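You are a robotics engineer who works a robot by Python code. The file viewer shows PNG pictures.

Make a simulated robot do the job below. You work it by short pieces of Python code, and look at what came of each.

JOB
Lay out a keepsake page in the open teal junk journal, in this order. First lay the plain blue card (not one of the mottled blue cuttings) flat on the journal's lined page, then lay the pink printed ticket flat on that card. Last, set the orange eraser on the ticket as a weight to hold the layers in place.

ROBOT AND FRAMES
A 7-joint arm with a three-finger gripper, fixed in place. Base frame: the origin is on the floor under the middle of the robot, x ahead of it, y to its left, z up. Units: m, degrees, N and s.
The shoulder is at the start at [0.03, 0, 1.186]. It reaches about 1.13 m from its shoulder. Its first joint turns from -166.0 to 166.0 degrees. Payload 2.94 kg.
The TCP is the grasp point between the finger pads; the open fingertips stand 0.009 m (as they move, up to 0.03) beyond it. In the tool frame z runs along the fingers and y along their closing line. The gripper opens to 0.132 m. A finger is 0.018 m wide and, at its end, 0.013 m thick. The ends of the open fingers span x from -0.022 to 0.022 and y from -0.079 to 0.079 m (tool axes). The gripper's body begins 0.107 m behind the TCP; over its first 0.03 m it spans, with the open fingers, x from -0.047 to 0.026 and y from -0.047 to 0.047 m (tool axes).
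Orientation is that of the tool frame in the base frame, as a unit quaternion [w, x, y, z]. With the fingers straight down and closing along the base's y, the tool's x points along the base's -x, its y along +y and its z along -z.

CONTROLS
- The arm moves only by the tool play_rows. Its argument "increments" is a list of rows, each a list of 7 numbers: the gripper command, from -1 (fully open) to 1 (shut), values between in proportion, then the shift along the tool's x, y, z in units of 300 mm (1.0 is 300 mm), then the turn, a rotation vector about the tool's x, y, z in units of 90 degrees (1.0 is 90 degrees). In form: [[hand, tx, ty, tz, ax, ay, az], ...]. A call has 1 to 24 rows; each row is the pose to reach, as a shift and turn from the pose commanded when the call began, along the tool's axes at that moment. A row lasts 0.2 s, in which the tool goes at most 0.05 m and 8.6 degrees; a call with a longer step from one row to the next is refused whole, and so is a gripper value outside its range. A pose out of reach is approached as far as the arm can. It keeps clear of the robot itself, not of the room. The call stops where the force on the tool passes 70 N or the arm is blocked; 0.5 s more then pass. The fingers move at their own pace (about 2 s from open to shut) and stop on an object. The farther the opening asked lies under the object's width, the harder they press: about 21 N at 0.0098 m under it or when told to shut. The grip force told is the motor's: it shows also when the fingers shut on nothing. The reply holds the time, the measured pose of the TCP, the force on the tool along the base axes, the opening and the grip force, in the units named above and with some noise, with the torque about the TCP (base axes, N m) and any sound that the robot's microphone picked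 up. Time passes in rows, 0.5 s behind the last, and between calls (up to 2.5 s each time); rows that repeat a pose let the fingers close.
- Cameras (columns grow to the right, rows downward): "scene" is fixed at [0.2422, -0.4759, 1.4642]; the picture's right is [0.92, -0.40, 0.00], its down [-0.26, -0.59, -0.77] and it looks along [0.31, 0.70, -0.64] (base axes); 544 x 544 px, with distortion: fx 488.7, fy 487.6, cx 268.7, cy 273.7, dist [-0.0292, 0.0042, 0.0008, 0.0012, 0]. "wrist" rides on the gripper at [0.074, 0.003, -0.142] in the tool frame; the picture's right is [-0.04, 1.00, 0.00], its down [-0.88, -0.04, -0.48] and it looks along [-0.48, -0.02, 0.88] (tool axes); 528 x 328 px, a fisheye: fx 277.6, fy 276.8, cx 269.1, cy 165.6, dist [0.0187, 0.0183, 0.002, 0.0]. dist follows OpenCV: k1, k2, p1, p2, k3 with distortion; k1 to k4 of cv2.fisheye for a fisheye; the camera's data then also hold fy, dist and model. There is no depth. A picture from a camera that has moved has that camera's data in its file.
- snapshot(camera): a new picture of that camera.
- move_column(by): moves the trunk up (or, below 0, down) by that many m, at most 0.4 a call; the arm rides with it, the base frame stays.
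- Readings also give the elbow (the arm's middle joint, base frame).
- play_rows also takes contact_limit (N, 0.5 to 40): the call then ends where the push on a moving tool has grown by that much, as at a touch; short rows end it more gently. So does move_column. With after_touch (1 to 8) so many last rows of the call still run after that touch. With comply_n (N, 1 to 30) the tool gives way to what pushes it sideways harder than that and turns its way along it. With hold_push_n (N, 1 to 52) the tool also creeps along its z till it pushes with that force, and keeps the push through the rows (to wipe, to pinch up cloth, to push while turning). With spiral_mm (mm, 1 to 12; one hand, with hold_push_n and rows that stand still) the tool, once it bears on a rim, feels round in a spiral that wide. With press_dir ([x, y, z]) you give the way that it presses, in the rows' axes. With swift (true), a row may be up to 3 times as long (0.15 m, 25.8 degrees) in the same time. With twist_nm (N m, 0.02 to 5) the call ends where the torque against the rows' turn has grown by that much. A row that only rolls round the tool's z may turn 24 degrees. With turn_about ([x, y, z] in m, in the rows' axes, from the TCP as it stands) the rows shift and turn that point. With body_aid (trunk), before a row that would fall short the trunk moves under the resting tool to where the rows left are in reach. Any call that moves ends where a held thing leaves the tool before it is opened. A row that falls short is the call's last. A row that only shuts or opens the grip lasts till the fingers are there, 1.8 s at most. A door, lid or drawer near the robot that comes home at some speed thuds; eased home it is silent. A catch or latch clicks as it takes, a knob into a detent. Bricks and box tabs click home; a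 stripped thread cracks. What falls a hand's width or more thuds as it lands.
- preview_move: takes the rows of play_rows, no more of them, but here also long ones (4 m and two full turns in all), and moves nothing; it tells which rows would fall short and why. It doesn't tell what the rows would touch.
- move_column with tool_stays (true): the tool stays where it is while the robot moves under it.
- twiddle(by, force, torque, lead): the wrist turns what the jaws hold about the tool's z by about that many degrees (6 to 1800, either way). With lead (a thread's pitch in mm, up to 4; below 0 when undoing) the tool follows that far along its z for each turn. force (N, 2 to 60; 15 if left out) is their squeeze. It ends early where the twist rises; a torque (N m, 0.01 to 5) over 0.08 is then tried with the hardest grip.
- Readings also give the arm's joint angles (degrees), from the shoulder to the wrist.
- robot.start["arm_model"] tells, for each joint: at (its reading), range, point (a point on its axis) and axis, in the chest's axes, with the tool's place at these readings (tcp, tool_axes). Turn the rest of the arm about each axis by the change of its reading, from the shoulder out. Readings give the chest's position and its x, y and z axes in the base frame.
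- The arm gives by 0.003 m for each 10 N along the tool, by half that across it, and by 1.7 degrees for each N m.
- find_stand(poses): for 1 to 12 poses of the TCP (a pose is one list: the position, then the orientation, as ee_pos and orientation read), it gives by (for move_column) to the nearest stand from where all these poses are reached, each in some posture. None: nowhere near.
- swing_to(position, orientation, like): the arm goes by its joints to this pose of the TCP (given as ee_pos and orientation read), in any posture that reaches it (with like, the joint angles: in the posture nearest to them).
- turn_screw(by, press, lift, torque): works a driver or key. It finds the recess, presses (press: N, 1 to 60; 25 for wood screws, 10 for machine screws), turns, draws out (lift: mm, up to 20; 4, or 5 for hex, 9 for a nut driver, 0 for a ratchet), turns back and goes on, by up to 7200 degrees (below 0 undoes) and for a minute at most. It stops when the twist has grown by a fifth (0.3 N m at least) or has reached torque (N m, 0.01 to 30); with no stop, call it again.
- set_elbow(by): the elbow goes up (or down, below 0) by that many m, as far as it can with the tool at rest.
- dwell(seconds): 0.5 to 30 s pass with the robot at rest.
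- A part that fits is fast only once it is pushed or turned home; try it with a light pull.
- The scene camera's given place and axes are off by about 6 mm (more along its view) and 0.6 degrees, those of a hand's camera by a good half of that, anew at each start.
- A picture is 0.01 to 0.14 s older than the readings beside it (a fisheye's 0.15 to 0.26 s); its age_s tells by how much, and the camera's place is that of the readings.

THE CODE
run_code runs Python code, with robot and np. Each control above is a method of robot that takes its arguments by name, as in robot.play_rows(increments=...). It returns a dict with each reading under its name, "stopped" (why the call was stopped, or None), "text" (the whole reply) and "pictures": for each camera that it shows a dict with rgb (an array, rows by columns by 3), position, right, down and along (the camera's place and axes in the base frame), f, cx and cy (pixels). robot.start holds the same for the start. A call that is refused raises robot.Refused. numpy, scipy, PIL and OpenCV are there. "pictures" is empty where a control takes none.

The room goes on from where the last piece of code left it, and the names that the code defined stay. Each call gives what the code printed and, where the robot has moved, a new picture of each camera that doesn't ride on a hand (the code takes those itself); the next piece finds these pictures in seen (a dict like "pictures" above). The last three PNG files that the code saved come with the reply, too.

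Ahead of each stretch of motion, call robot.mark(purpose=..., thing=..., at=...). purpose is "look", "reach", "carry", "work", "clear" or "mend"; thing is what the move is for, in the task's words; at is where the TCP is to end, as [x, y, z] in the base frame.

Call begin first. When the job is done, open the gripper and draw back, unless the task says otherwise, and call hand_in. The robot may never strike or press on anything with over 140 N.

Request:
begin()

```text
The code runs in /workdir/runs/start0.
time: 0.0
ee_pos: [0.6049, -0.2731, 0.9366]
orientation: [-0.001, 0.0, 1.0, 0.0]
wrist_force: [0.0, -0.7, 0.2]
moment: [-0.01, 0.01, 0.02]
opening: 0.132
finger_force: 0.1
joint angles: [25.5, 26.3, 31.2, 77.5, 0.1, 44.8, -25.6]
elbow: [0.3099, -0.1333, 1.471]
trunk travel left (down, up): [-0.25, 0.29]
chest position: [0.0061, -0.0001, 1.184]
chest axes: [[1.0, 0.0004, -0.0051], [-0.0004, 1.0, 0.0012], [0.0051, -0.0012, 1.0]]
at 0 s; pictures: scene
```

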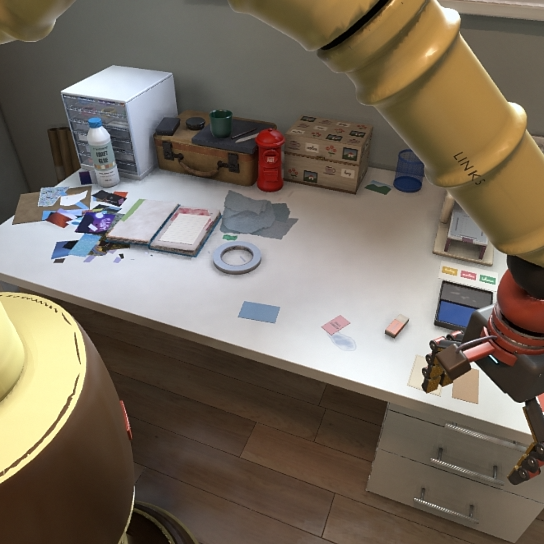

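```python
from PIL import Image
import cv2, json
print(robot.start.keys())
for k,v in robot.start.items():
    if k!='pictures': print(k, v)
s=robot.snapshot(camera='scene'); w=robot.snapshot(camera='wrist')
print(s.keys())
S=s['pictures']['scene']; W=w['pictures']['wrist']
for P in (S,W): print({k:v for k,v in P.items() if k!='rgb'})
def up(rgb,box,sc,name):
    im=Image.fromarray(rgb).crop(box); im=im.resize((im.width*sc,im.height*sc),Image.BICUBIC); im.save(name)
up(S['rgb'],(0,160,300,300),4,'a.png')
up(S['rgb'],(220,250,500,420),4,'b.png')
up(W['rgb'],(0,0,528,328),2,'c.png')
```

```text
dict_keys(['stopped', 'text', 'time', 'ee_pos', 'orientation', 'wrist_force', 'moment', 'opening', 'finger_force', 'joint angles', 'elbow', 'trunk travel left (down, up)', 'chest position', 'chest axes', 'pictures', 'arm_model'])
stopped None
text time: 0.0
ee_pos: [0.6049, -0.2731, 0.9366]
orientation: [-0.001, 0.0, 1.0, 0.0]
wrist_force: [0.0, -0.7, 0.2]
moment: [-0.01, 0.01, 0.02]
opening: 0.132
finger_force: 0.1
joint angles: [25.5, 26.3, 31.2, 77.5, 0.1, 44.8, -25.6]
elbow: [0.3099, -0.1333, 1.471]
trunk travel left (down, up): [-0.25, 0.29]
chest position: [0.0061, -0.0001, 1.184]
chest axes: [[1.0, 0.0004, -0.0051], [-0.0004, 1.0, 0.0012], [0.0051, -0.0012, 1.0]]
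time 0.0
ee_pos [0.6049, -0.2731, 0.9366]
orientation [-0.001, 0.0, 1.0, 0.0]
wrist_force [0.0, -0.7, 0.2]
moment [-0.01, 0.01, 0.02]
opening 0.132
finger_force 0.1
joint angles [25.5, 26.3, 31.2, 77.5, 0.1, 44.8, -25.6]
elbow [0.3099, -0.1333, 1.471]
trunk travel left (down, up) [-0.25, 0.29]
chest position [0.0061, -0.0001, 1.184]
chest axes [[1.0, 0.0004, -0.0051], [-0.0004, 1.0, 0.0012], [0.0051, -0.0012, 1.0]]
arm_model {'at': [25.48, 26.3, 31.19, 77.49, 0.12, 44.8, -25.58], 'range': [[-164.0, 164.0], [-84.0, 118.0], [-26.0, 95.0], [2.0, 147.0], [-164.0, 164.0], [-115.0, 115.0], [-172.0, 172.0]], 'point': [[0.0249, 0.0012, -0.1768], [0.024, 0.0014, 0.0012], [0.1124, -0.0409, 0.2022], [0.3024, -0.1316, 0.2884], [0.4136, -0.1845, 0.225], [0.5938, -0.2701, 0.0276], [0.5945, -0.2702, -0.0424]], 'axis': [[0.0051, -0.0012, -1.0], [0.4301, 0.9028, 0.0011], [0.4301, 0.9028, 0.0011], [0.4301, 0.9028, 0.0011], [0.6422, -0.3051, -0.7032], [0.4314, 0.9021, 0.0025], [0.0092, -0.0016, -1.0]], 'slides': [False, False, False, False, False, False, False], 'tcp': [0.5963, -0.2705, -0.2404], 'tool_axes': [[-1.0, -0.0004, -0.0092], [-0.0004, 1.0, -0.0016], [0.0092, -0.0016, -1.0]]}
dict_keys(['stopped', 'text', 'taken', 'pictures'])
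{'position': array([ 0.2422, -0.4759,  1.4642]), 'right': array([ 0.9163, -0.4005,  0.    ]), 'down': array([-0.2573, -0.5887, -0.7663]), 'along': array([ 0.3069,  0.7021, -0.6425]), 'f': 488.7, 'cx': 268.7, 'cy': 273.7, 'fy': 487.6, 'dist': array([-0.0292,  0.0042,  0.0008,  0.0012,  0.    ]), 'model': 'radial', 'age_s': 0.03}
{'position': array([ 0.532 , -0.2696,  1.0797]), 'right': array([0.0438, 0.999 , 0.001 ]), 'down': array([ 0.8796, -0.039 ,  0.4742]), 'along': array([ 0.4737, -0.0199, -0.8804]), 'f': 277.6, 'cx': 269.1, 'cy': 165.6, 'fy': 276.8, 'dist': array([0.0187, 0.0183, 0.002 , 0.    ]), 'model': 'fisheye', 'age_s': 0.193}
at 0 s; pictures: a.png, b.png, c.png
```

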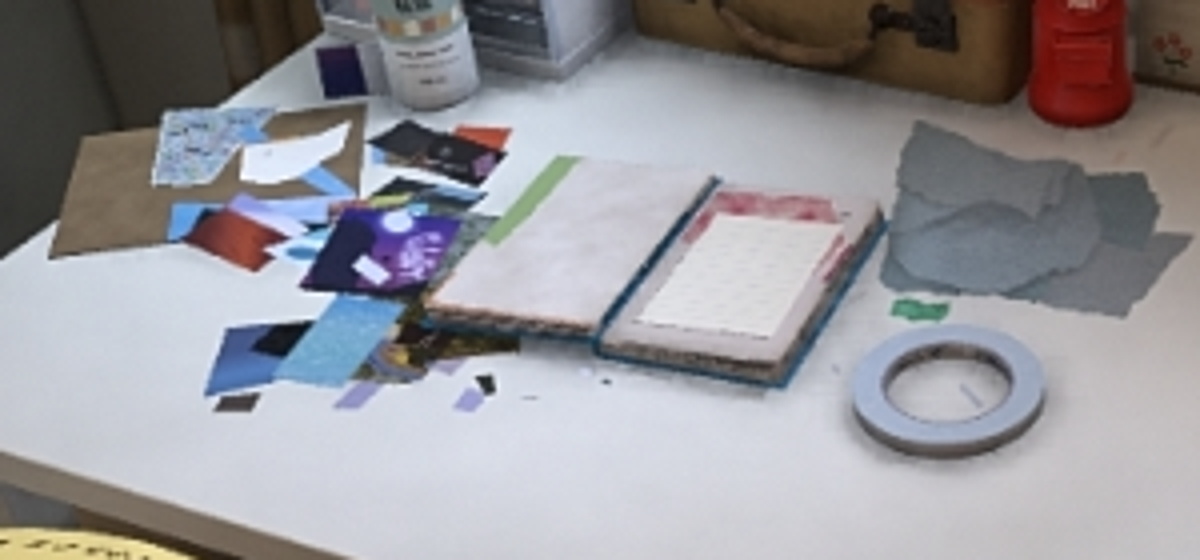

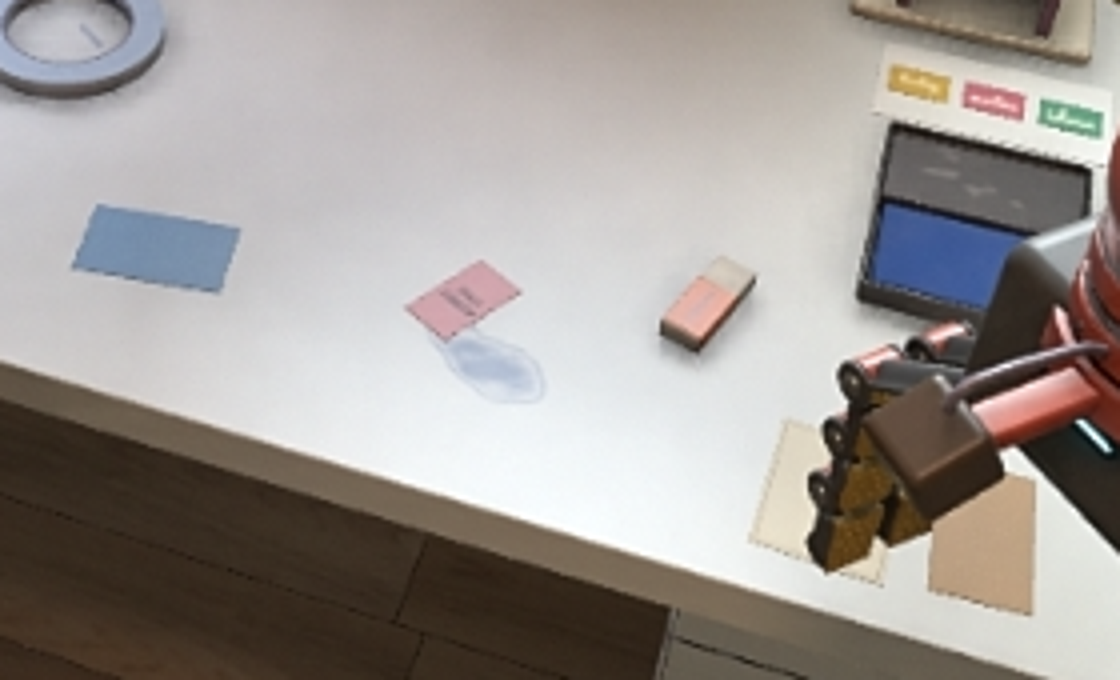

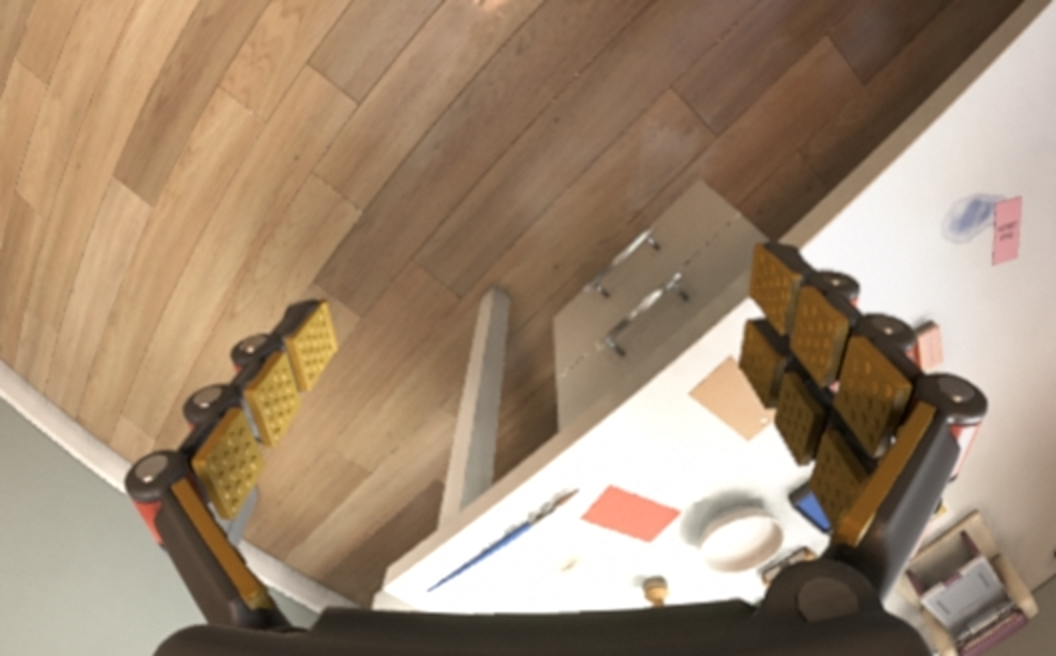

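```python
from scipy.spatial.transform import Rotation as Rot
def ray(P,uv):
    uv=np.array(uv,float).reshape(-1,1,2)
    K=np.array([[P['f'],0,P['cx']],[0,P['fy'],P['cy']],[0,0,1]])
    if P['model']=='fisheye': n=cv2.fisheye.undistortPoints(uv,K,np.array(P['dist'],float))
    else: n=cv2.undistortPoints(uv,K,np.array(P['dist'],float))
    n=n.reshape(-1,2)
    d=n[:,:1]*P['right']+n[:,1:]*P['down']+P['along']
    return d/np.linalg.norm(d,axis=1,keepdims=True)
def onz(P,uv,z):
    d=ray(P,uv); t=(z-P['position'][2])/d[:,2]
    return P['position']+d*t[:,None]
def proj(P,X):
    X=np.array(X,float).reshape(-1,3)-P['position']
    c=np.stack([X@P['right'],X@P['down'],X@P['along']],1).reshape(-1,1,3)
    K=np.array([[P['f'],0,P['cx']],[0,P['fy'],P['cy']],[0,0,1]])
    if P['model']=='fisheye': u,_=cv2.fisheye.projectPoints(c,np.zeros(3),np.zeros(3),K,np.array(P['dist'],float))
    else: u,_=cv2.projectPoints(c,np.zeros(3),np.zeros(3),K,np.array(P['dist'],float))
    return u.reshape(-1,2)
def tri(obs):
    A=np.zeros((3,3));b=np.zeros(3)
    for P,uv in obs:
        d=ray(P,uv)[0];M=np.eye(3)-np.outer(d,d);A+=M;b+=M@P['position']
    X=np.linalg.solve(A,b)
    return X,[np.linalg.norm(np.cross(X-P['position'],ray(P,uv)[0])) for P,uv in obs]
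np.set_printoptions(precision=4,suppress=True)
def crop(rgb,box,sc,name,grid=10):
    from PIL import ImageDraw
    im=Image.fromarray(rgb).crop(box); im=im.resize((im.width*sc,im.height*sc),Image.BICUBIC)
    d=ImageDraw.Draw(im)
    for x in range((box[0]//grid+1)*grid,box[2],grid):
        X=(x-box[0]+.5)*sc; d.line([(X,0),(X,6)],fill=(255,0,0)); d.text((X+2,6),str(x),fill=(255,0,0))
    for y in range((box[1]//grid+1)*grid,box[3],grid):
        Y=(y-box[1]+.5)*sc; d.line([(0,Y),(6,Y)],fill=(255,0,0)); d.text((8,Y-4),str(y),fill=(255,0,0))
    im.save(name)
def avg(cam,n=6):
    L=[robot.snapshot(camera=cam)['pictures'][cam] for i in range(n)]
    P=dict(L[-1]); P['rgb']=np.mean([l['rgb'].astype(float) for l in L],0).round().astype(np.uint8); return P
S0=avg('scene');W0=avg('wrist')
# ticket center
print(tri([(S0,(220+463/4-.5,250+300/4-.5)),(W0,(1007/2-.5,230/2-.5))]))
print(tri([(S0,(220+1032/4-.5,250+614/4-.5)),(W0,(690/2-.5,393/2-.5))]))
crop(S0['rgb'],(230,290,420,360),6,'a.png')
crop(S0['rgb'],(95,185,235,270),8,'b.png')
crop(W0['rgb'],(330,60,528,240),5,'c.png')
```

```text
(array([0.6406, 0.1025, 0.7448]), [np.float64(0.005185797286269549), np.float64(0.005185797286269591)])
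(array([ 0.7304, -0.1852,  0.8048]), [np.float64(0.0031747502815890356), np.float64(0.0031747502815892142)])
at 0 s; pictures: a.png, b.png, c.png
```

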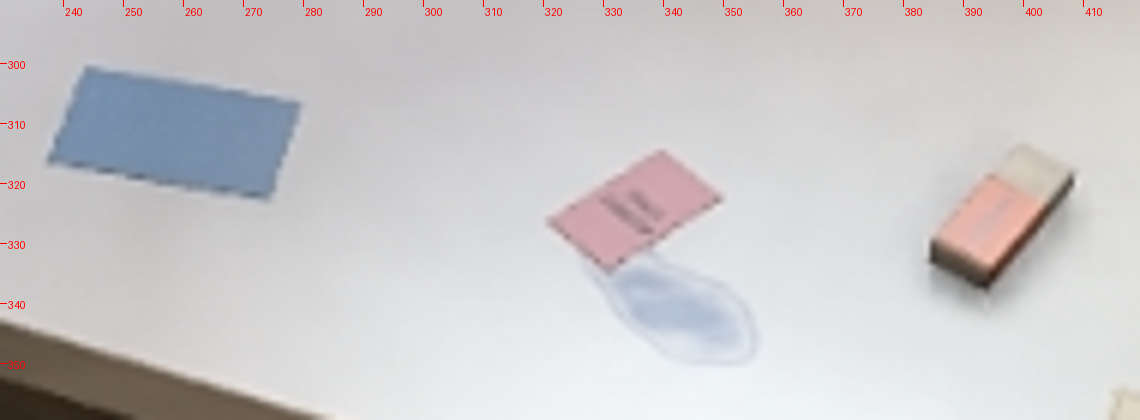

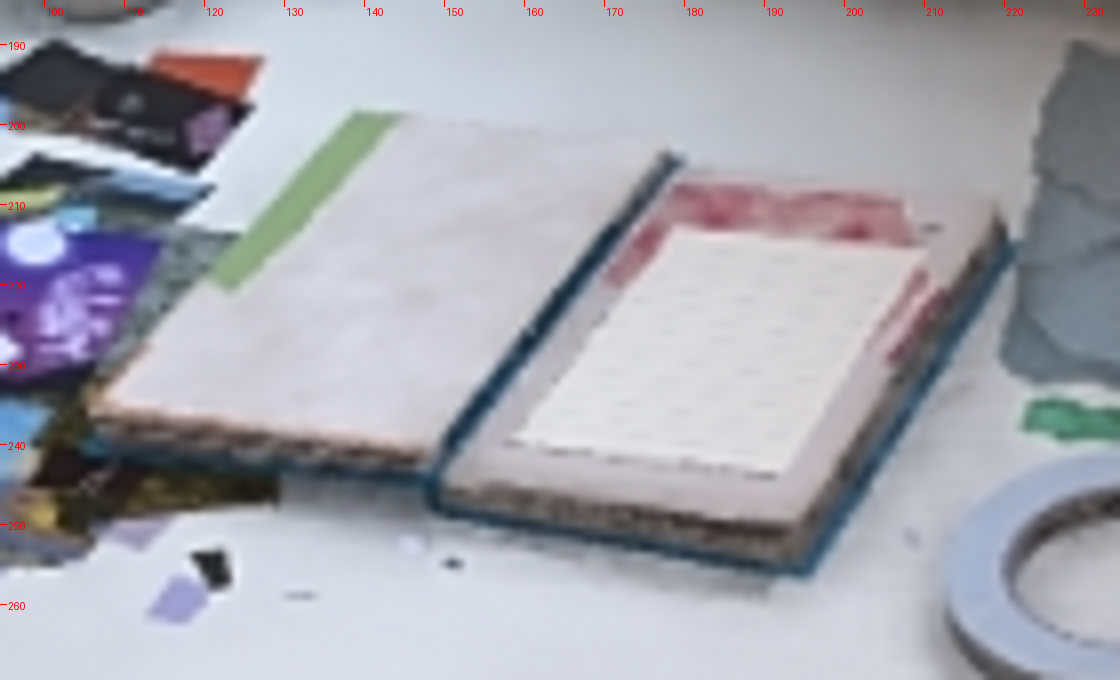

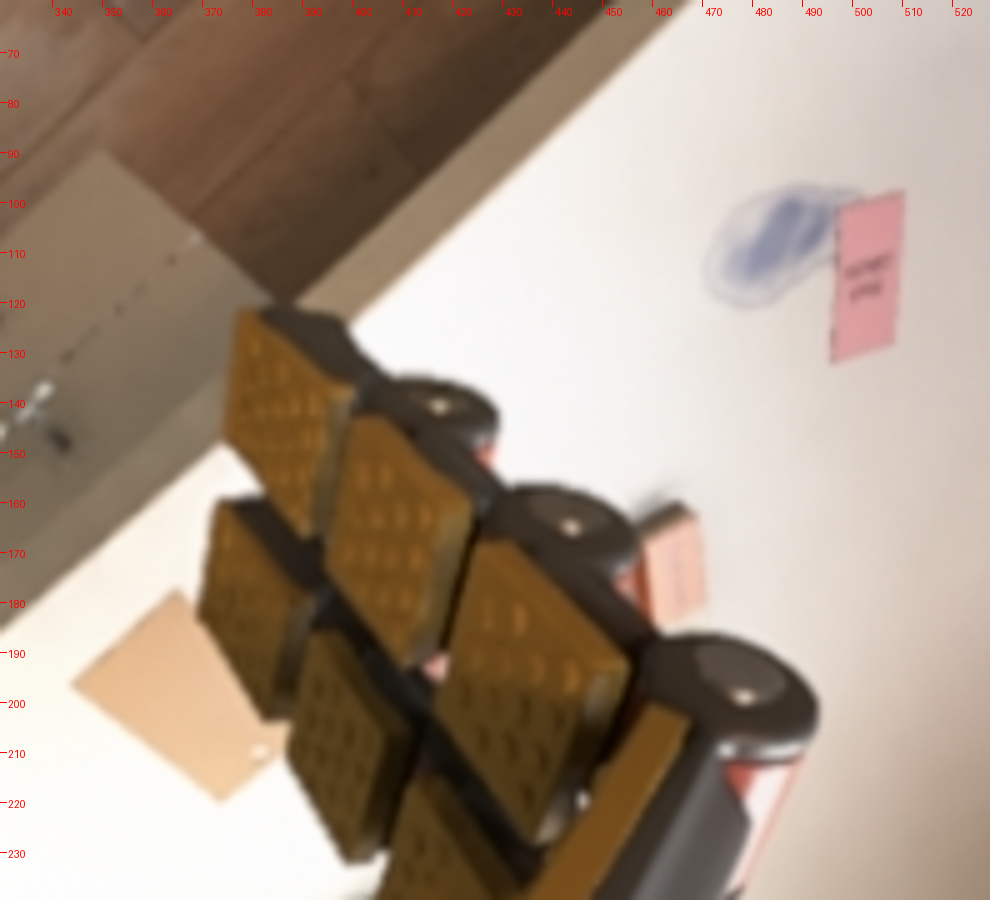

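```python
def topview(P,z,x0,x1,y0,y1,res,name=None):
    xs=np.arange(x1,x0,-res); ys=np.arange(y1,y0,-res)
    XX,YY=np.meshgrid(xs,ys,indexing='ij')
    pts=np.stack([XX,YY,np.full_like(XX,z)],-1).reshape(-1,3)
    uv=proj(P,pts).reshape(len(xs),len(ys),2).astype(np.float32)
    bad=((pts-P['position'])@P['along']).reshape(len(xs),len(ys))<0.01
    uv[bad]=-10
    im=cv2.remap(P['rgb'],uv[...,0],uv[...,1],cv2.INTER_CUBIC)
    im=np.ascontiguousarray(im)
    st=0.05 if res>0.0004 else 0.01
    for x in np.arange(np.ceil(x0/st)*st,x1,st):
        r=int(round((x1-x)/res)); cv2.line(im,(0,r),(10,r),(255,0,0),1); cv2.putText(im,'%.2f'%x,(12,r+4),0,0.35,(255,0,0))
        for y in np.arange(np.ceil(y0/st)*st,y1,st):
            c=int(round((y1-y)/res)); cv2.circle(im,(c,r),1,(255,0,0),-1)
    for y in np.arange(np.ceil(y0/st)*st,y1,st):
        c=int(round((y1-y)/res)); cv2.line(im,(c,0),(c,10),(255,0,0),1); cv2.putText(im,'%.2f'%y,(c-14,20),0,0.35,(255,0,0))
    if name: Image.fromarray(im).save(name)
    return im
card_px=[(243.7,300.3),(279.7,306.5),(274.5,322.8),(237.3,316.3)]
tick_px=[(339.7,314.2),(350.2,322.5),(331,335),(320.5,326.3)]
tick_w=[(508.3,128),(495.5,132),(497,100.7),(510.3,97.5)]
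for a,b in zip(tick_px,tick_w): print(tri([(S0,a),(W0,b)]))
page_px=[(178,212.5),(210.5,215.7),(192.5,243.5),(158,239.3)]
er_px=[(399.5,313),(408.5,318),(394,334.5),(384.5,329.5)]
for nm,px,z in (('card',card_px,.75),('tick',tick_px,.75),('page',page_px,.765),('er',er_px,.762)):
    X=onz(S0,px,z); print(nm,X,X.mean(0),np.linalg.norm(X-np.roll(X,-1,0),axis=1))
X=onz(W0,tick_w,.75);print(X,np.linalg.norm(X-np.roll(X,-1,0),axis=1))
topview(S0,.75,0.0,1.2,-0.4,1.0,0.0012,'a.png')
topview(W0,.75,0.4,1.1,-0.6,0.3,0.001,'b.png')
```

```text
(array([0.665 , 0.1274, 0.742 ]), [np.float64(0.005295867206363741), np.float64(0.0052958672063639)])
(array([0.6718, 0.0964, 0.7436]), [np.float64(0.005223866872229805), np.float64(0.005223866872229842)])
(array([0.6175, 0.0782, 0.7477]), [np.float64(0.004999039578039404), np.float64(0.004999039578039437)])
(array([0.6112, 0.1102, 0.7448]), [np.float64(0.00485806564273609), np.float64(0.004858065642736071)])
card [[0.4989 0.2447 0.75  ]
 [0.5614 0.1966 0.75  ]
 [0.5318 0.1573 0.75  ]
 [0.4692 0.205  0.75  ]] [0.5153 0.2009 0.75  ] [0.0789 0.0491 0.0787 0.0496]
tick [[0.6656 0.1259 0.75  ]
 [0.6732 0.0964 0.75  ]
 [0.6205 0.0819 0.75  ]
 [0.6128 0.1112 0.75  ]] [0.643  0.1039 0.75  ] [0.0304 0.0546 0.0304 0.0549]
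page [[0.4583 0.6133 0.765 ]
 [0.5317 0.5643 0.765 ]
 [0.4535 0.4656 0.765 ]
 [0.3813 0.5162 0.765 ]] [0.4562 0.5398 0.765 ] [0.0883 0.1259 0.0881 0.124 ]
er [[0.7723 0.0698 0.762 ]
 [0.7805 0.0504 0.762 ]
 [0.7274 0.0243 0.762 ]
 [0.7179 0.0431 0.762 ]] [0.7495 0.0469 0.762 ] [0.021  0.0593 0.021  0.0606]
[[0.6574 0.1118 0.75  ]
 [0.6648 0.0834 0.75  ]
 [0.6137 0.0696 0.75  ]
 [0.6068 0.0983 0.75  ]] [0.0293 0.0529 0.0295 0.0524]
at 0 s; pictures: a.png, b.png
```

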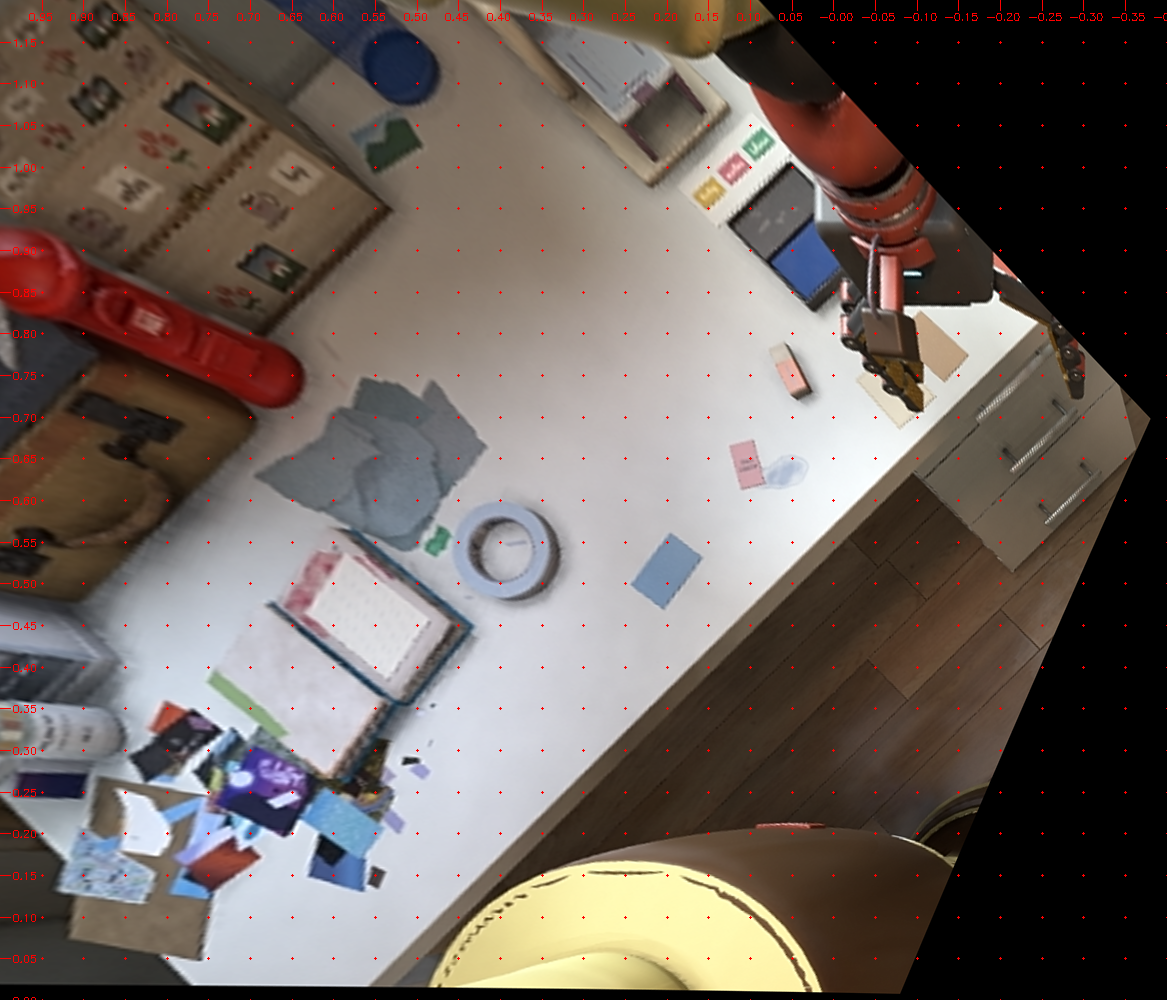

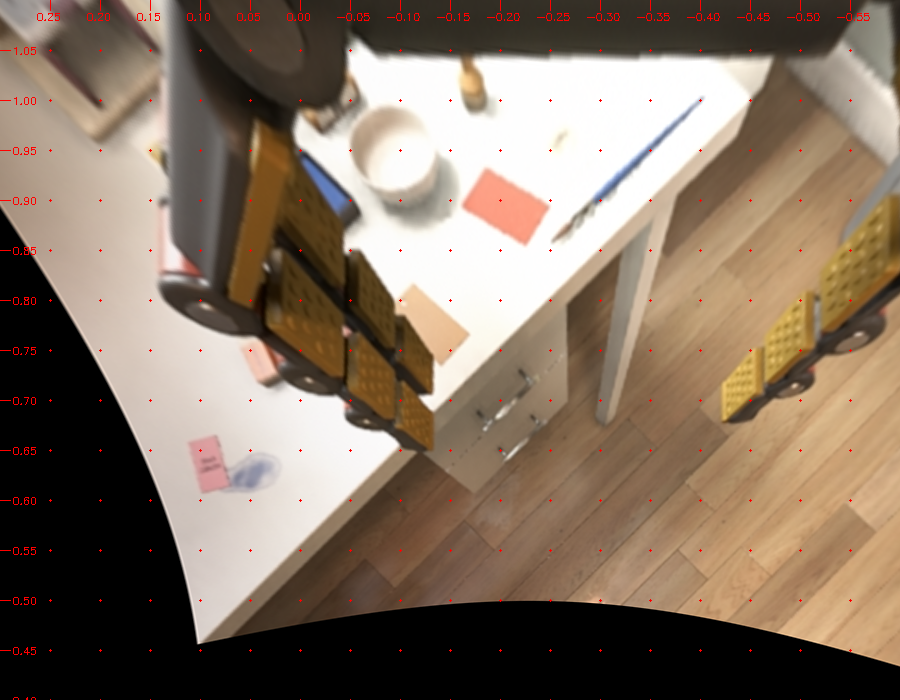

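```python
def Rz(a):
    a=np.radians(a); return Rot.from_matrix(np.array([[-np.sin(a),np.cos(a),0],[np.cos(a),np.sin(a),0],[0,0,-1]]).T)
def q2R(q): return Rot.from_quat([q[1],q[2],q[3],q[0]])
def R2q(R): q=R.as_quat(); return [q[3],q[0],q[1],q[2]]
def G(op): return float(np.clip(1-2*op/0.132,-1,1))
st={'p':np.array(robot.start['ee_pos']),'R':q2R(robot.start['orientation']),'g':-1.0,'last':robot.start}
def rows_for(poses):
    p0,R0=st['p'],st['R']; out=[]
    for p,R,g in poses:
        t=R0.inv().apply(np.array(p)-p0)/0.3; r=np.degrees((R0.inv()*R).as_rotvec())/90
        out.append([float(g),*map(float,t),*map(float,r)])
    return out
def show(r):
    R=q2R(r['orientation']); y=R.apply([0,1,0]); z=R.apply([0,0,1])
    print('t',r['time'],'pos',r['ee_pos'],'yaw %.1f'%np.degrees(np.arctan2(y[1],y[0])),'z',z,'F',r['wrist_force'],'M',r['moment'],'open',r['opening'],'grip',r['finger_force'],'stopped',r['stopped'])
def play(poses,verbose=False,**kw):
    r=robot.play_rows(increments=rows_for(poses),**kw)
    st['last']=r; st['g']=poses[-1][2]
    if r['stopped'] or 'hold_push_n' in kw:
        st['p']=np.array(r['ee_pos']); st['R']=poses[-1][1] if (poses[0][1].inv()*poses[-1][1]).magnitude()<1e-3 else q2R(r['orientation'])
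    else: st['p']=np.array(poses[-1][0],float); st['R']=poses[-1][1]
    show(r)
    if verbose or r['stopped']: print(r['text'])
    return r
from scipy.interpolate import CubicSpline
def path(p1,R1=None,g1=None,via=(),vmax=0.042,wmax=7.5,n=None,rs=(0,1),gs=(0,1)):
    p0,R0,g0=st['p'],st['R'],st['g']
    R1=R0 if R1 is None else R1; g1=g0 if g1 is None else g1
    ctrl=np.array([p0,*via,p1],float)
    # Bezier curve through control points, by arc length
    from math import comb
    u=np.linspace(0,1,400); k=len(ctrl)-1
    C=sum(comb(k,i)*(u**i*(1-u)**(k-i))[:,None]*ctrl[i] for i in range(k+1))
    L=np.r_[0,np.cumsum(np.linalg.norm(np.diff(C,axis=0),axis=1))]
    rv=(R0.inv()*R1).as_rotvec()
    def prof(n):
        t=(np.arange(n)+.5)/n; v=np.minimum(1,np.minimum(t,1-t)/0.22); v=np.sin(v*np.pi/2); return np.cumsum(v)/v.sum()
    def build(n):
        out=[]
        for s in prof(n):
            p=np.array([np.interp(s*L[-1],L,C[:,j]) for j in range(3)]) if L[-1]>1e-9 else p0
            a=np.clip((s-rs[0])/(rs[1]-rs[0]),0,1); b=np.clip((s-gs[0])/(gs[1]-gs[0]),0,1)
            out.append((p,R0*Rot.from_rotvec(rv*a),g0+(g1-g0)*b))
        return out
    if n: return build(n)
    for n in range(2,60):
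        o=build(n); ps=np.array([p0]+[x[0] for x in o]); Rs=[R0]+[x[1] for x in o]
        if np.linalg.norm(np.diff(ps,axis=0),axis=1).max()<=vmax and max(np.degrees((Rs[i].inv()*Rs[i+1]).magnitude()) for i in range(n))<=wmax: return o
X=onz(S0,card_px,.74); cc=X.mean(0); print(cc)
tgt=np.array([cc[0]-0.003,cc[1]-0.005,0.83])
ps=path(tgt,Rz(52.4),G(0.066),via=[[0.53,0.15,0.92]])
print(len(ps)); print(robot.preview_move(increments=rows_for(ps))['text'])
print(robot.find_stand(poses=[[0.515,0.205,0.765]+R2q(Rz(52.4)),[0.46,0.545,0.78]+R2q(Rz(141.6)),[0.645,0.105,0.765]+R2q(Rz(105.6)),[0.75,0.05,0.765]+R2q(Rz(116))])['text'])
robot.mark(purpose='reach',thing='plain blue card',at=tgt.tolist())
r=play(ps,True)
W1=avg('wrist'); crop(W1['rgb'],(0,0,528,328),2,'a.png',grid=50)
topview(W1,.74,0.44,0.60,0.12,0.29,0.0002,'b.png')
```

```text
[0.5192 0.2104 0.74  ]
15
every row is in reach
by: -0.1
t 4.8 pos [0.5155, 0.206, 0.831] yaw 52.7 z [ 0.0038 -0.0013 -1.    ] F [0.5, 0.2, 0.3] M [0.03, 0.04, 0.0] open 0.0657 grip 0.1 stopped None
time: 4.8
ee_pos: [0.5155, 0.206, 0.831]
orientation: [0.002, 0.32, 0.947, 0.0]
wrist_force: [0.5, 0.2, 0.3]
moment: [0.03, 0.04, 0.0]
opening: 0.0657
finger_force: 0.1
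joint angles: [-23.1, 21.8, 42.0, 90.0, -0.3, 25.9, 60.8]
elbow: [0.3076, 0.1204, 1.4543]
joints allow a turn about the tool's z of: [110.0, -230.0]
trunk travel left (down, up): [-0.25, 0.29]
chest position: [0.0058, 0.0033, 1.186]
chest axes: [[1.0, 0.0, -0.0045], [0.0, 1.0, -0.0026], [0.0045, 0.0026, 1.0]]
at 5 s; pictures: scene, a.png, b.png
```

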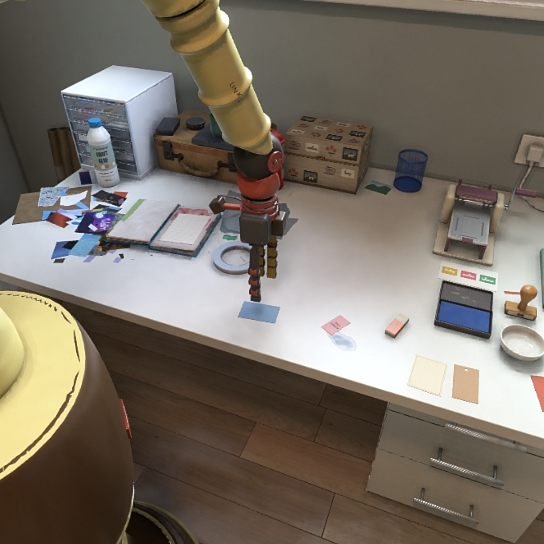

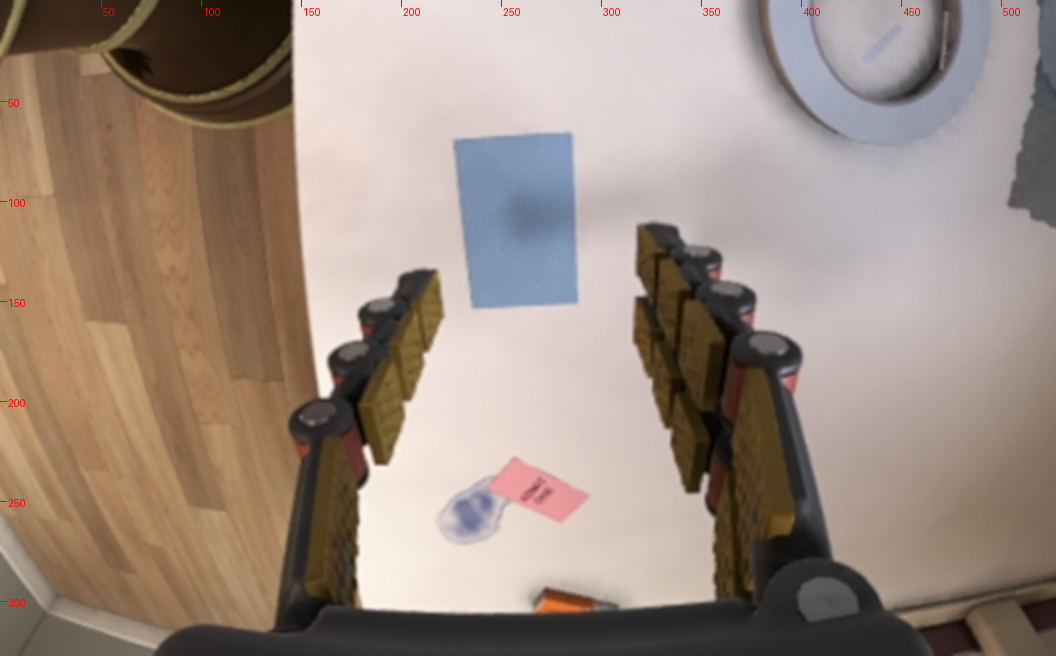

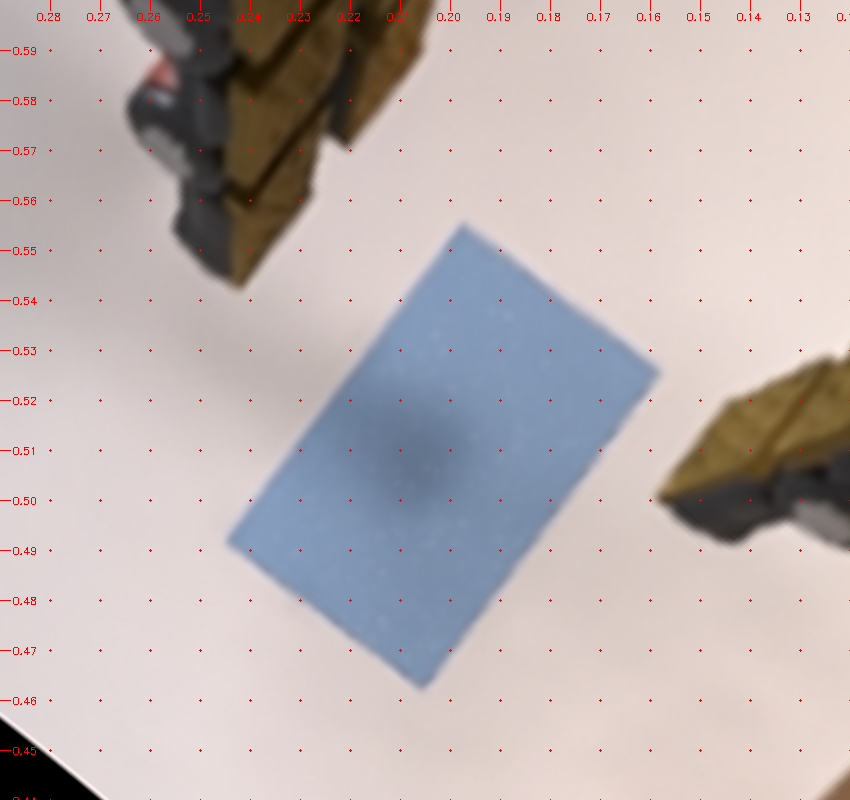

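```python
S1=avg('scene')
crop(W1['rgb'],(180,55,370,200),6,'a.png')
crop(S1['rgb'],(225,235,300,330),10,'b.png')
for nm,p,a in (('card',[0.51,0.203,0.762],52.9),('page',[0.46,0.545,0.78],141.6),('tick',[0.645,0.105,0.762],105.6),('er',[0.75,0.05,0.765],116)):
    print(nm,robot.find_stand(poses=[p+R2q(Rz(a))])['text'])
    print('   ',robot.preview_move(increments=rows_for([(p,Rz(a),0)]))['text'])
```

```text
card by: 0.0
    every row is in reach
page by: -0.1
    every row is in reach
tick by: 0.0
    every row is in reach
er by: -0.1
    every row is in reach
at 5 s; pictures: scene, a.png, b.png
```

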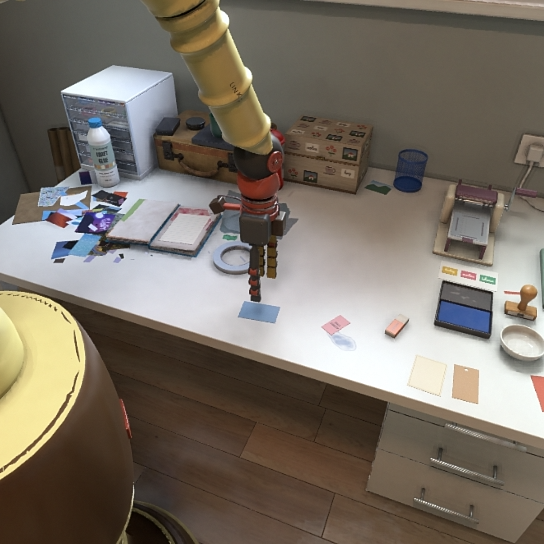

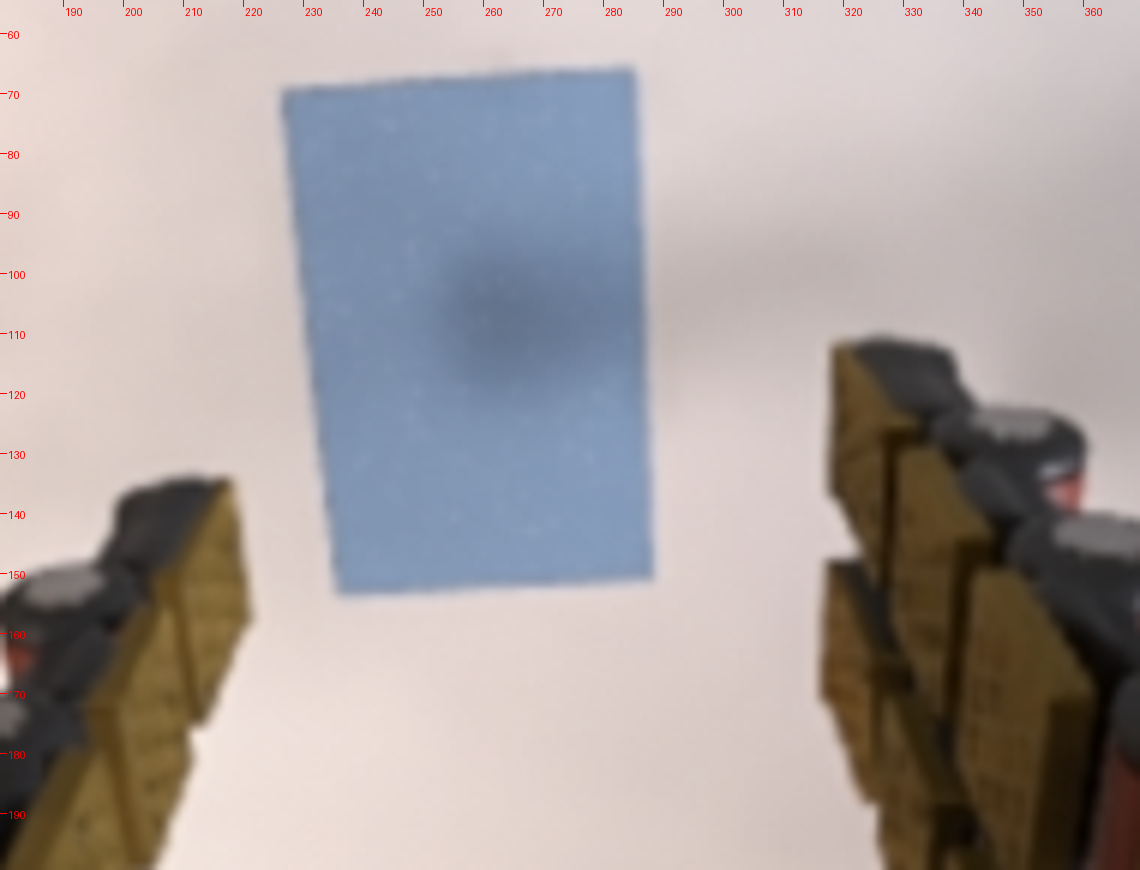

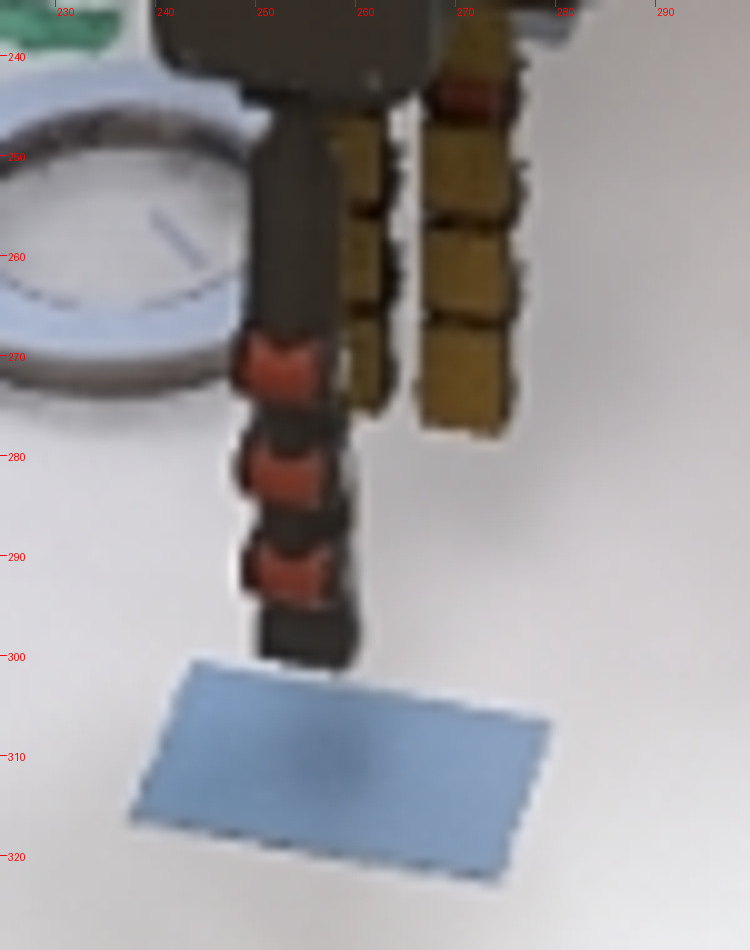

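```python
r1=st['last']
def toolcam(P,r):
    R=q2R(r['orientation']).inv(); Q=dict(P)
    Q['position']=R.apply(P['position']-np.array(r['ee_pos']))
    for k in ('right','down','along'): Q[k]=R.apply(P[k])
    return Q
T1=toolcam(W1,r1); print(T1['position'],T1['right'],T1['down'],T1['along'])
T0=toolcam(W0,robot.start); print(T0['position'],T0['right'],T0['down'],T0['along'])
def ony(P,uv,y):
    d=ray(P,uv); t=(y-P['position'][1])/d[:,1]; return P['position']+d*t[:,None]
print(ony(T1,[(218,134),(221.5,157.5)],-0.0329))
print(ony(T1,[(318,111.5),(317.7,137),(317.3,148),(316.3,171)],0.0329))
print(onz(T1,[(218,134),(221.5,157.5),(318,111.5),(317.7,137),(317.3,148),(316.3,171)],0.026))
crop(W0['rgb'],(120,110,400,220),4,'a.png')
crop(W1['rgb'],(200,210,330,320),8,'b.png')
```

```text
[ 0.0753  0.005  -0.1436] [-0.0457  0.999   0.0022] [-0.8793 -0.0393 -0.4745] [-0.4739 -0.0236  0.8803]
[ 0.0732  0.0035 -0.143 ] [-0.0438  0.999  -0.0011] [-0.8786 -0.039  -0.476 ] [-0.4755 -0.0199  0.8795]
[[ 0.0084 -0.0329  0.0285]
 [-0.01   -0.0329  0.0296]]
[[ 0.0231  0.0329  0.0225]
 [ 0.0062  0.0329  0.0213]
 [-0.0018  0.0329  0.0215]
 [-0.0196  0.0329  0.022 ]]
[[ 0.0094 -0.0324  0.026 ]
 [-0.0082 -0.0321  0.026 ]
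 [ 0.022   0.0335  0.026 ]
 [ 0.0042  0.0337  0.026 ]
 [-0.0039  0.0337  0.026 ]
 [-0.0218  0.0336  0.026 ]]
at 5 s; pictures: a.png, b.png
```

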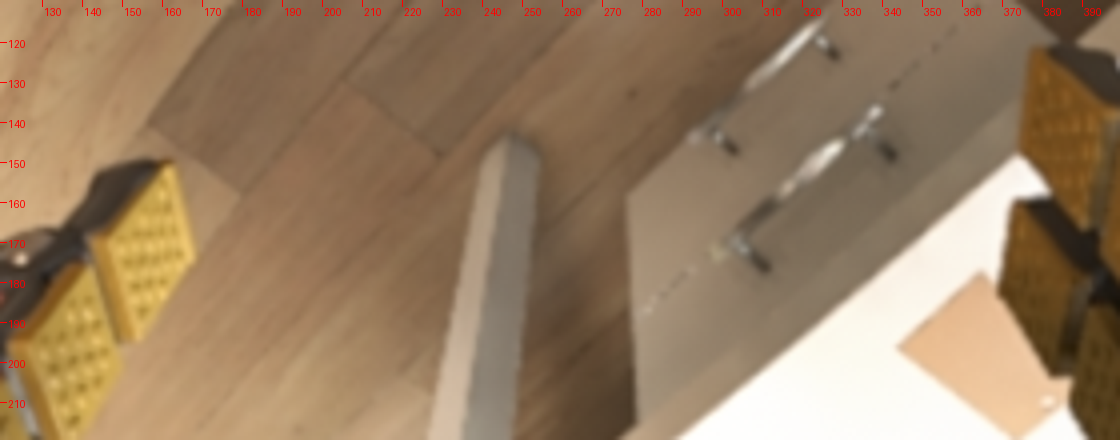

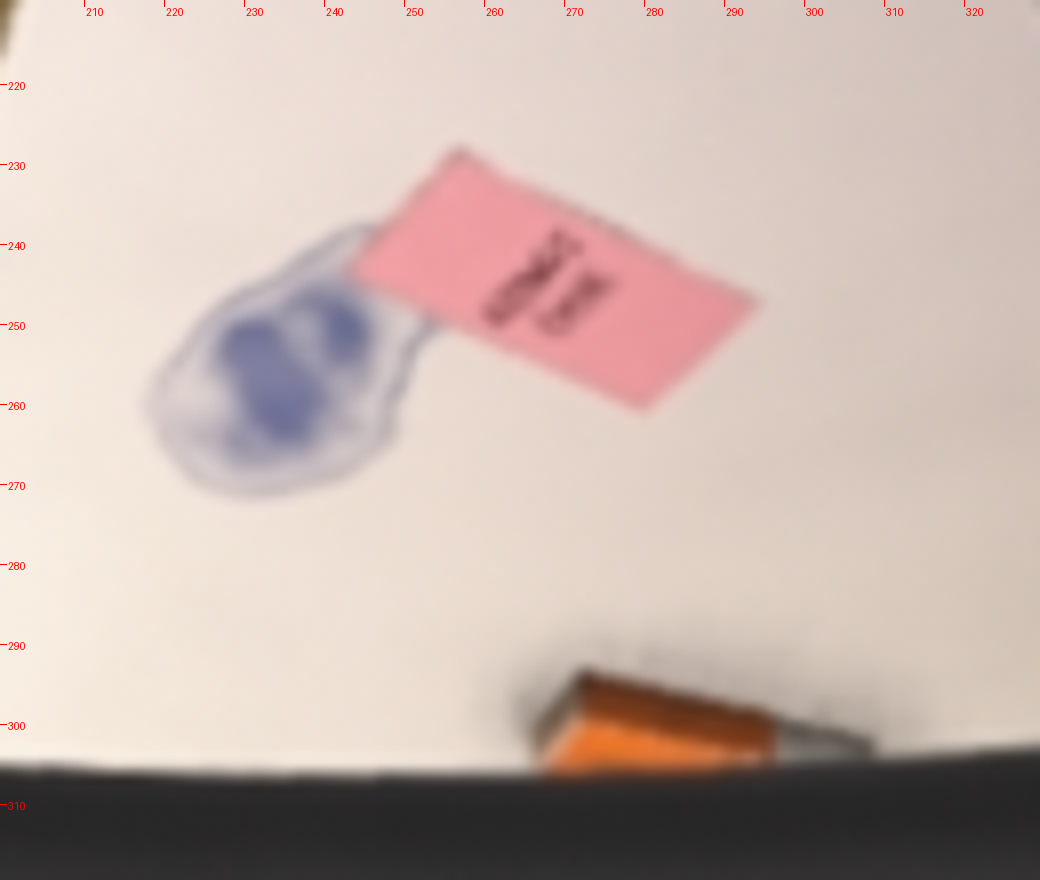

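```python
from scipy.ndimage import map_coordinates, gaussian_filter
def fitquad(P,px,z,ch,span=(0.15,0.85),hw=3.0,spans=None):
    # sub-pixel edges of a flat quad; ch: colour weights
    I=gaussian_filter(P['rgb'].astype(float)@np.array(ch,float),0.6)
    X=onz(P,px,z)
    for it in range(2):
        lines=[]
        for i in range(4):
            a,b=X[i],X[(i+1)%4]; sp=span if spans is None else spans[i]
            ts=np.linspace(*sp,25); uv=proj(P,a+(b-a)*ts[:,None]); d=uv[-1]-uv[0]; d/=np.linalg.norm(d); nrm=np.array([-d[1],d[0]])
            o=np.linspace(-hw,hw,61); E=[]
            for u in uv:
                q=u+o[:,None]*nrm; v=map_coordinates(I,[q[:,1],q[:,0]],order=1); g=np.abs(np.gradient(v))**3
                E.append(u+nrm*(g@o)/(g.sum()+1e-9))
            Y=onz(P,E,z)[:,:2]; m=Y.mean(0); dd=np.linalg.svd(Y-m)[2][0]; lines.append((m,dd))
        N=[]
        for i in range(4):
            (m1,d1),(m2,d2)=lines[i-1],lines[i]; t=np.linalg.solve(np.array([d1,-d2]).T,m2-m1); N.append([*(m1+d1*t[0]),z])
        X=np.array(N)
    return X
def desc(X):
    e=np.roll(X,-1,0)-X; L=np.linalg.norm(e,axis=1); a=np.degrees(np.arctan2(e[:,1],e[:,0]))%180
    print('centre',X.mean(0),'sides',L,'angles',a.round(1))
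Xc=fitquad(W1,[(226.3,69),(285.3,65.5),(288.5,151),(235.3,154)],.74,[1,0,-1]); desc(Xc)
Xt=fitquad(W1,[(256.5,227.5),(295,247.3),(280,261),(242,243.5)],.74,[1,-1,0]); desc(Xt)
c=Xc.mean(0)
tgt=np.array([c[0],c[1],0.782])
robot.mark(purpose='reach',thing='plain blue card',at=[c[0],c[1],0.767])
r2=play(path(tgt,Rz(53.1),G(0.060),via=[[c[0],c[1],0.81]],vmax=0.018))
W2=avg('wrist'); crop(W2['rgb'],(170,50,370,230),5,'a.png')
```

```text
centre [0.5088 0.2015 0.74  ] sides [0.0499 0.0795 0.0496 0.0795] angles [ 53.4 143.   53.4 143.3]
centre [0.6381 0.1043 0.74  ] sides [0.0545 0.0295 0.0545 0.0301] angles [ 15.4 104.7  16.  104.7]
t 5.7 pos [0.5102, 0.2032, 0.785] yaw 53.1 z [-0.0038 -0.0051 -1.    ] F [-0.7, 0.1, -0.3] M [0.0, -0.01, -0.02] open 0.0596 grip 0.1 stopped None
at 6 s; pictures: scene, a.png
```

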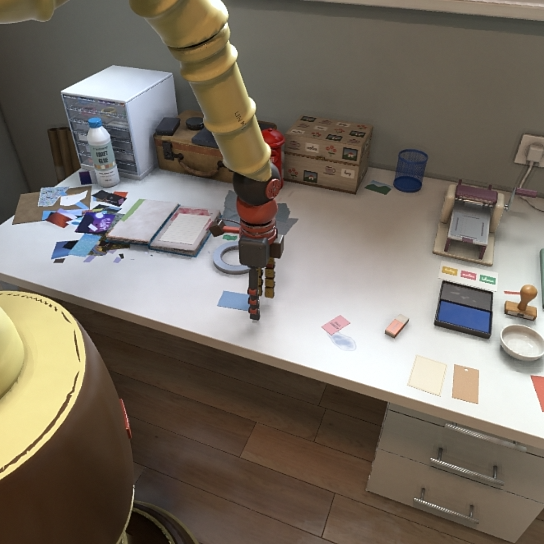

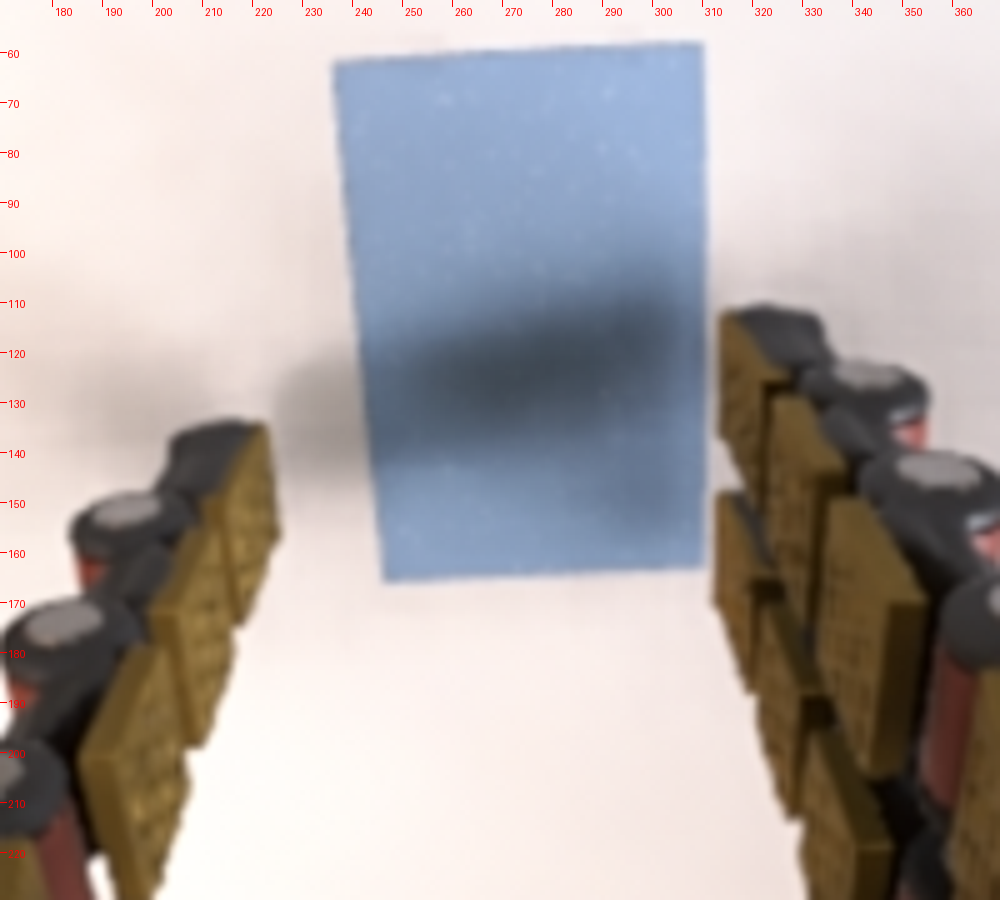

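```python
S2=avg('scene'); W3=avg('wrist')
print(W2['position'],W3['position'],W3['age_s'])
crop(S2['rgb'],(200,255,310,340),9,'a.png')
crop(W3['rgb'],(0,0,528,328),2,'b.png',grid=50)
topview(W3,.74,0.42,0.60,0.12,0.32,0.00022,'c.png')
print(robot.snapshot(camera='wrist')['text'])
```

```text
[0.4521 0.2501 0.9271] [0.4521 0.2501 0.9271] 0.211
taken
at 6 s; pictures: a.png, b.png, c.png
```

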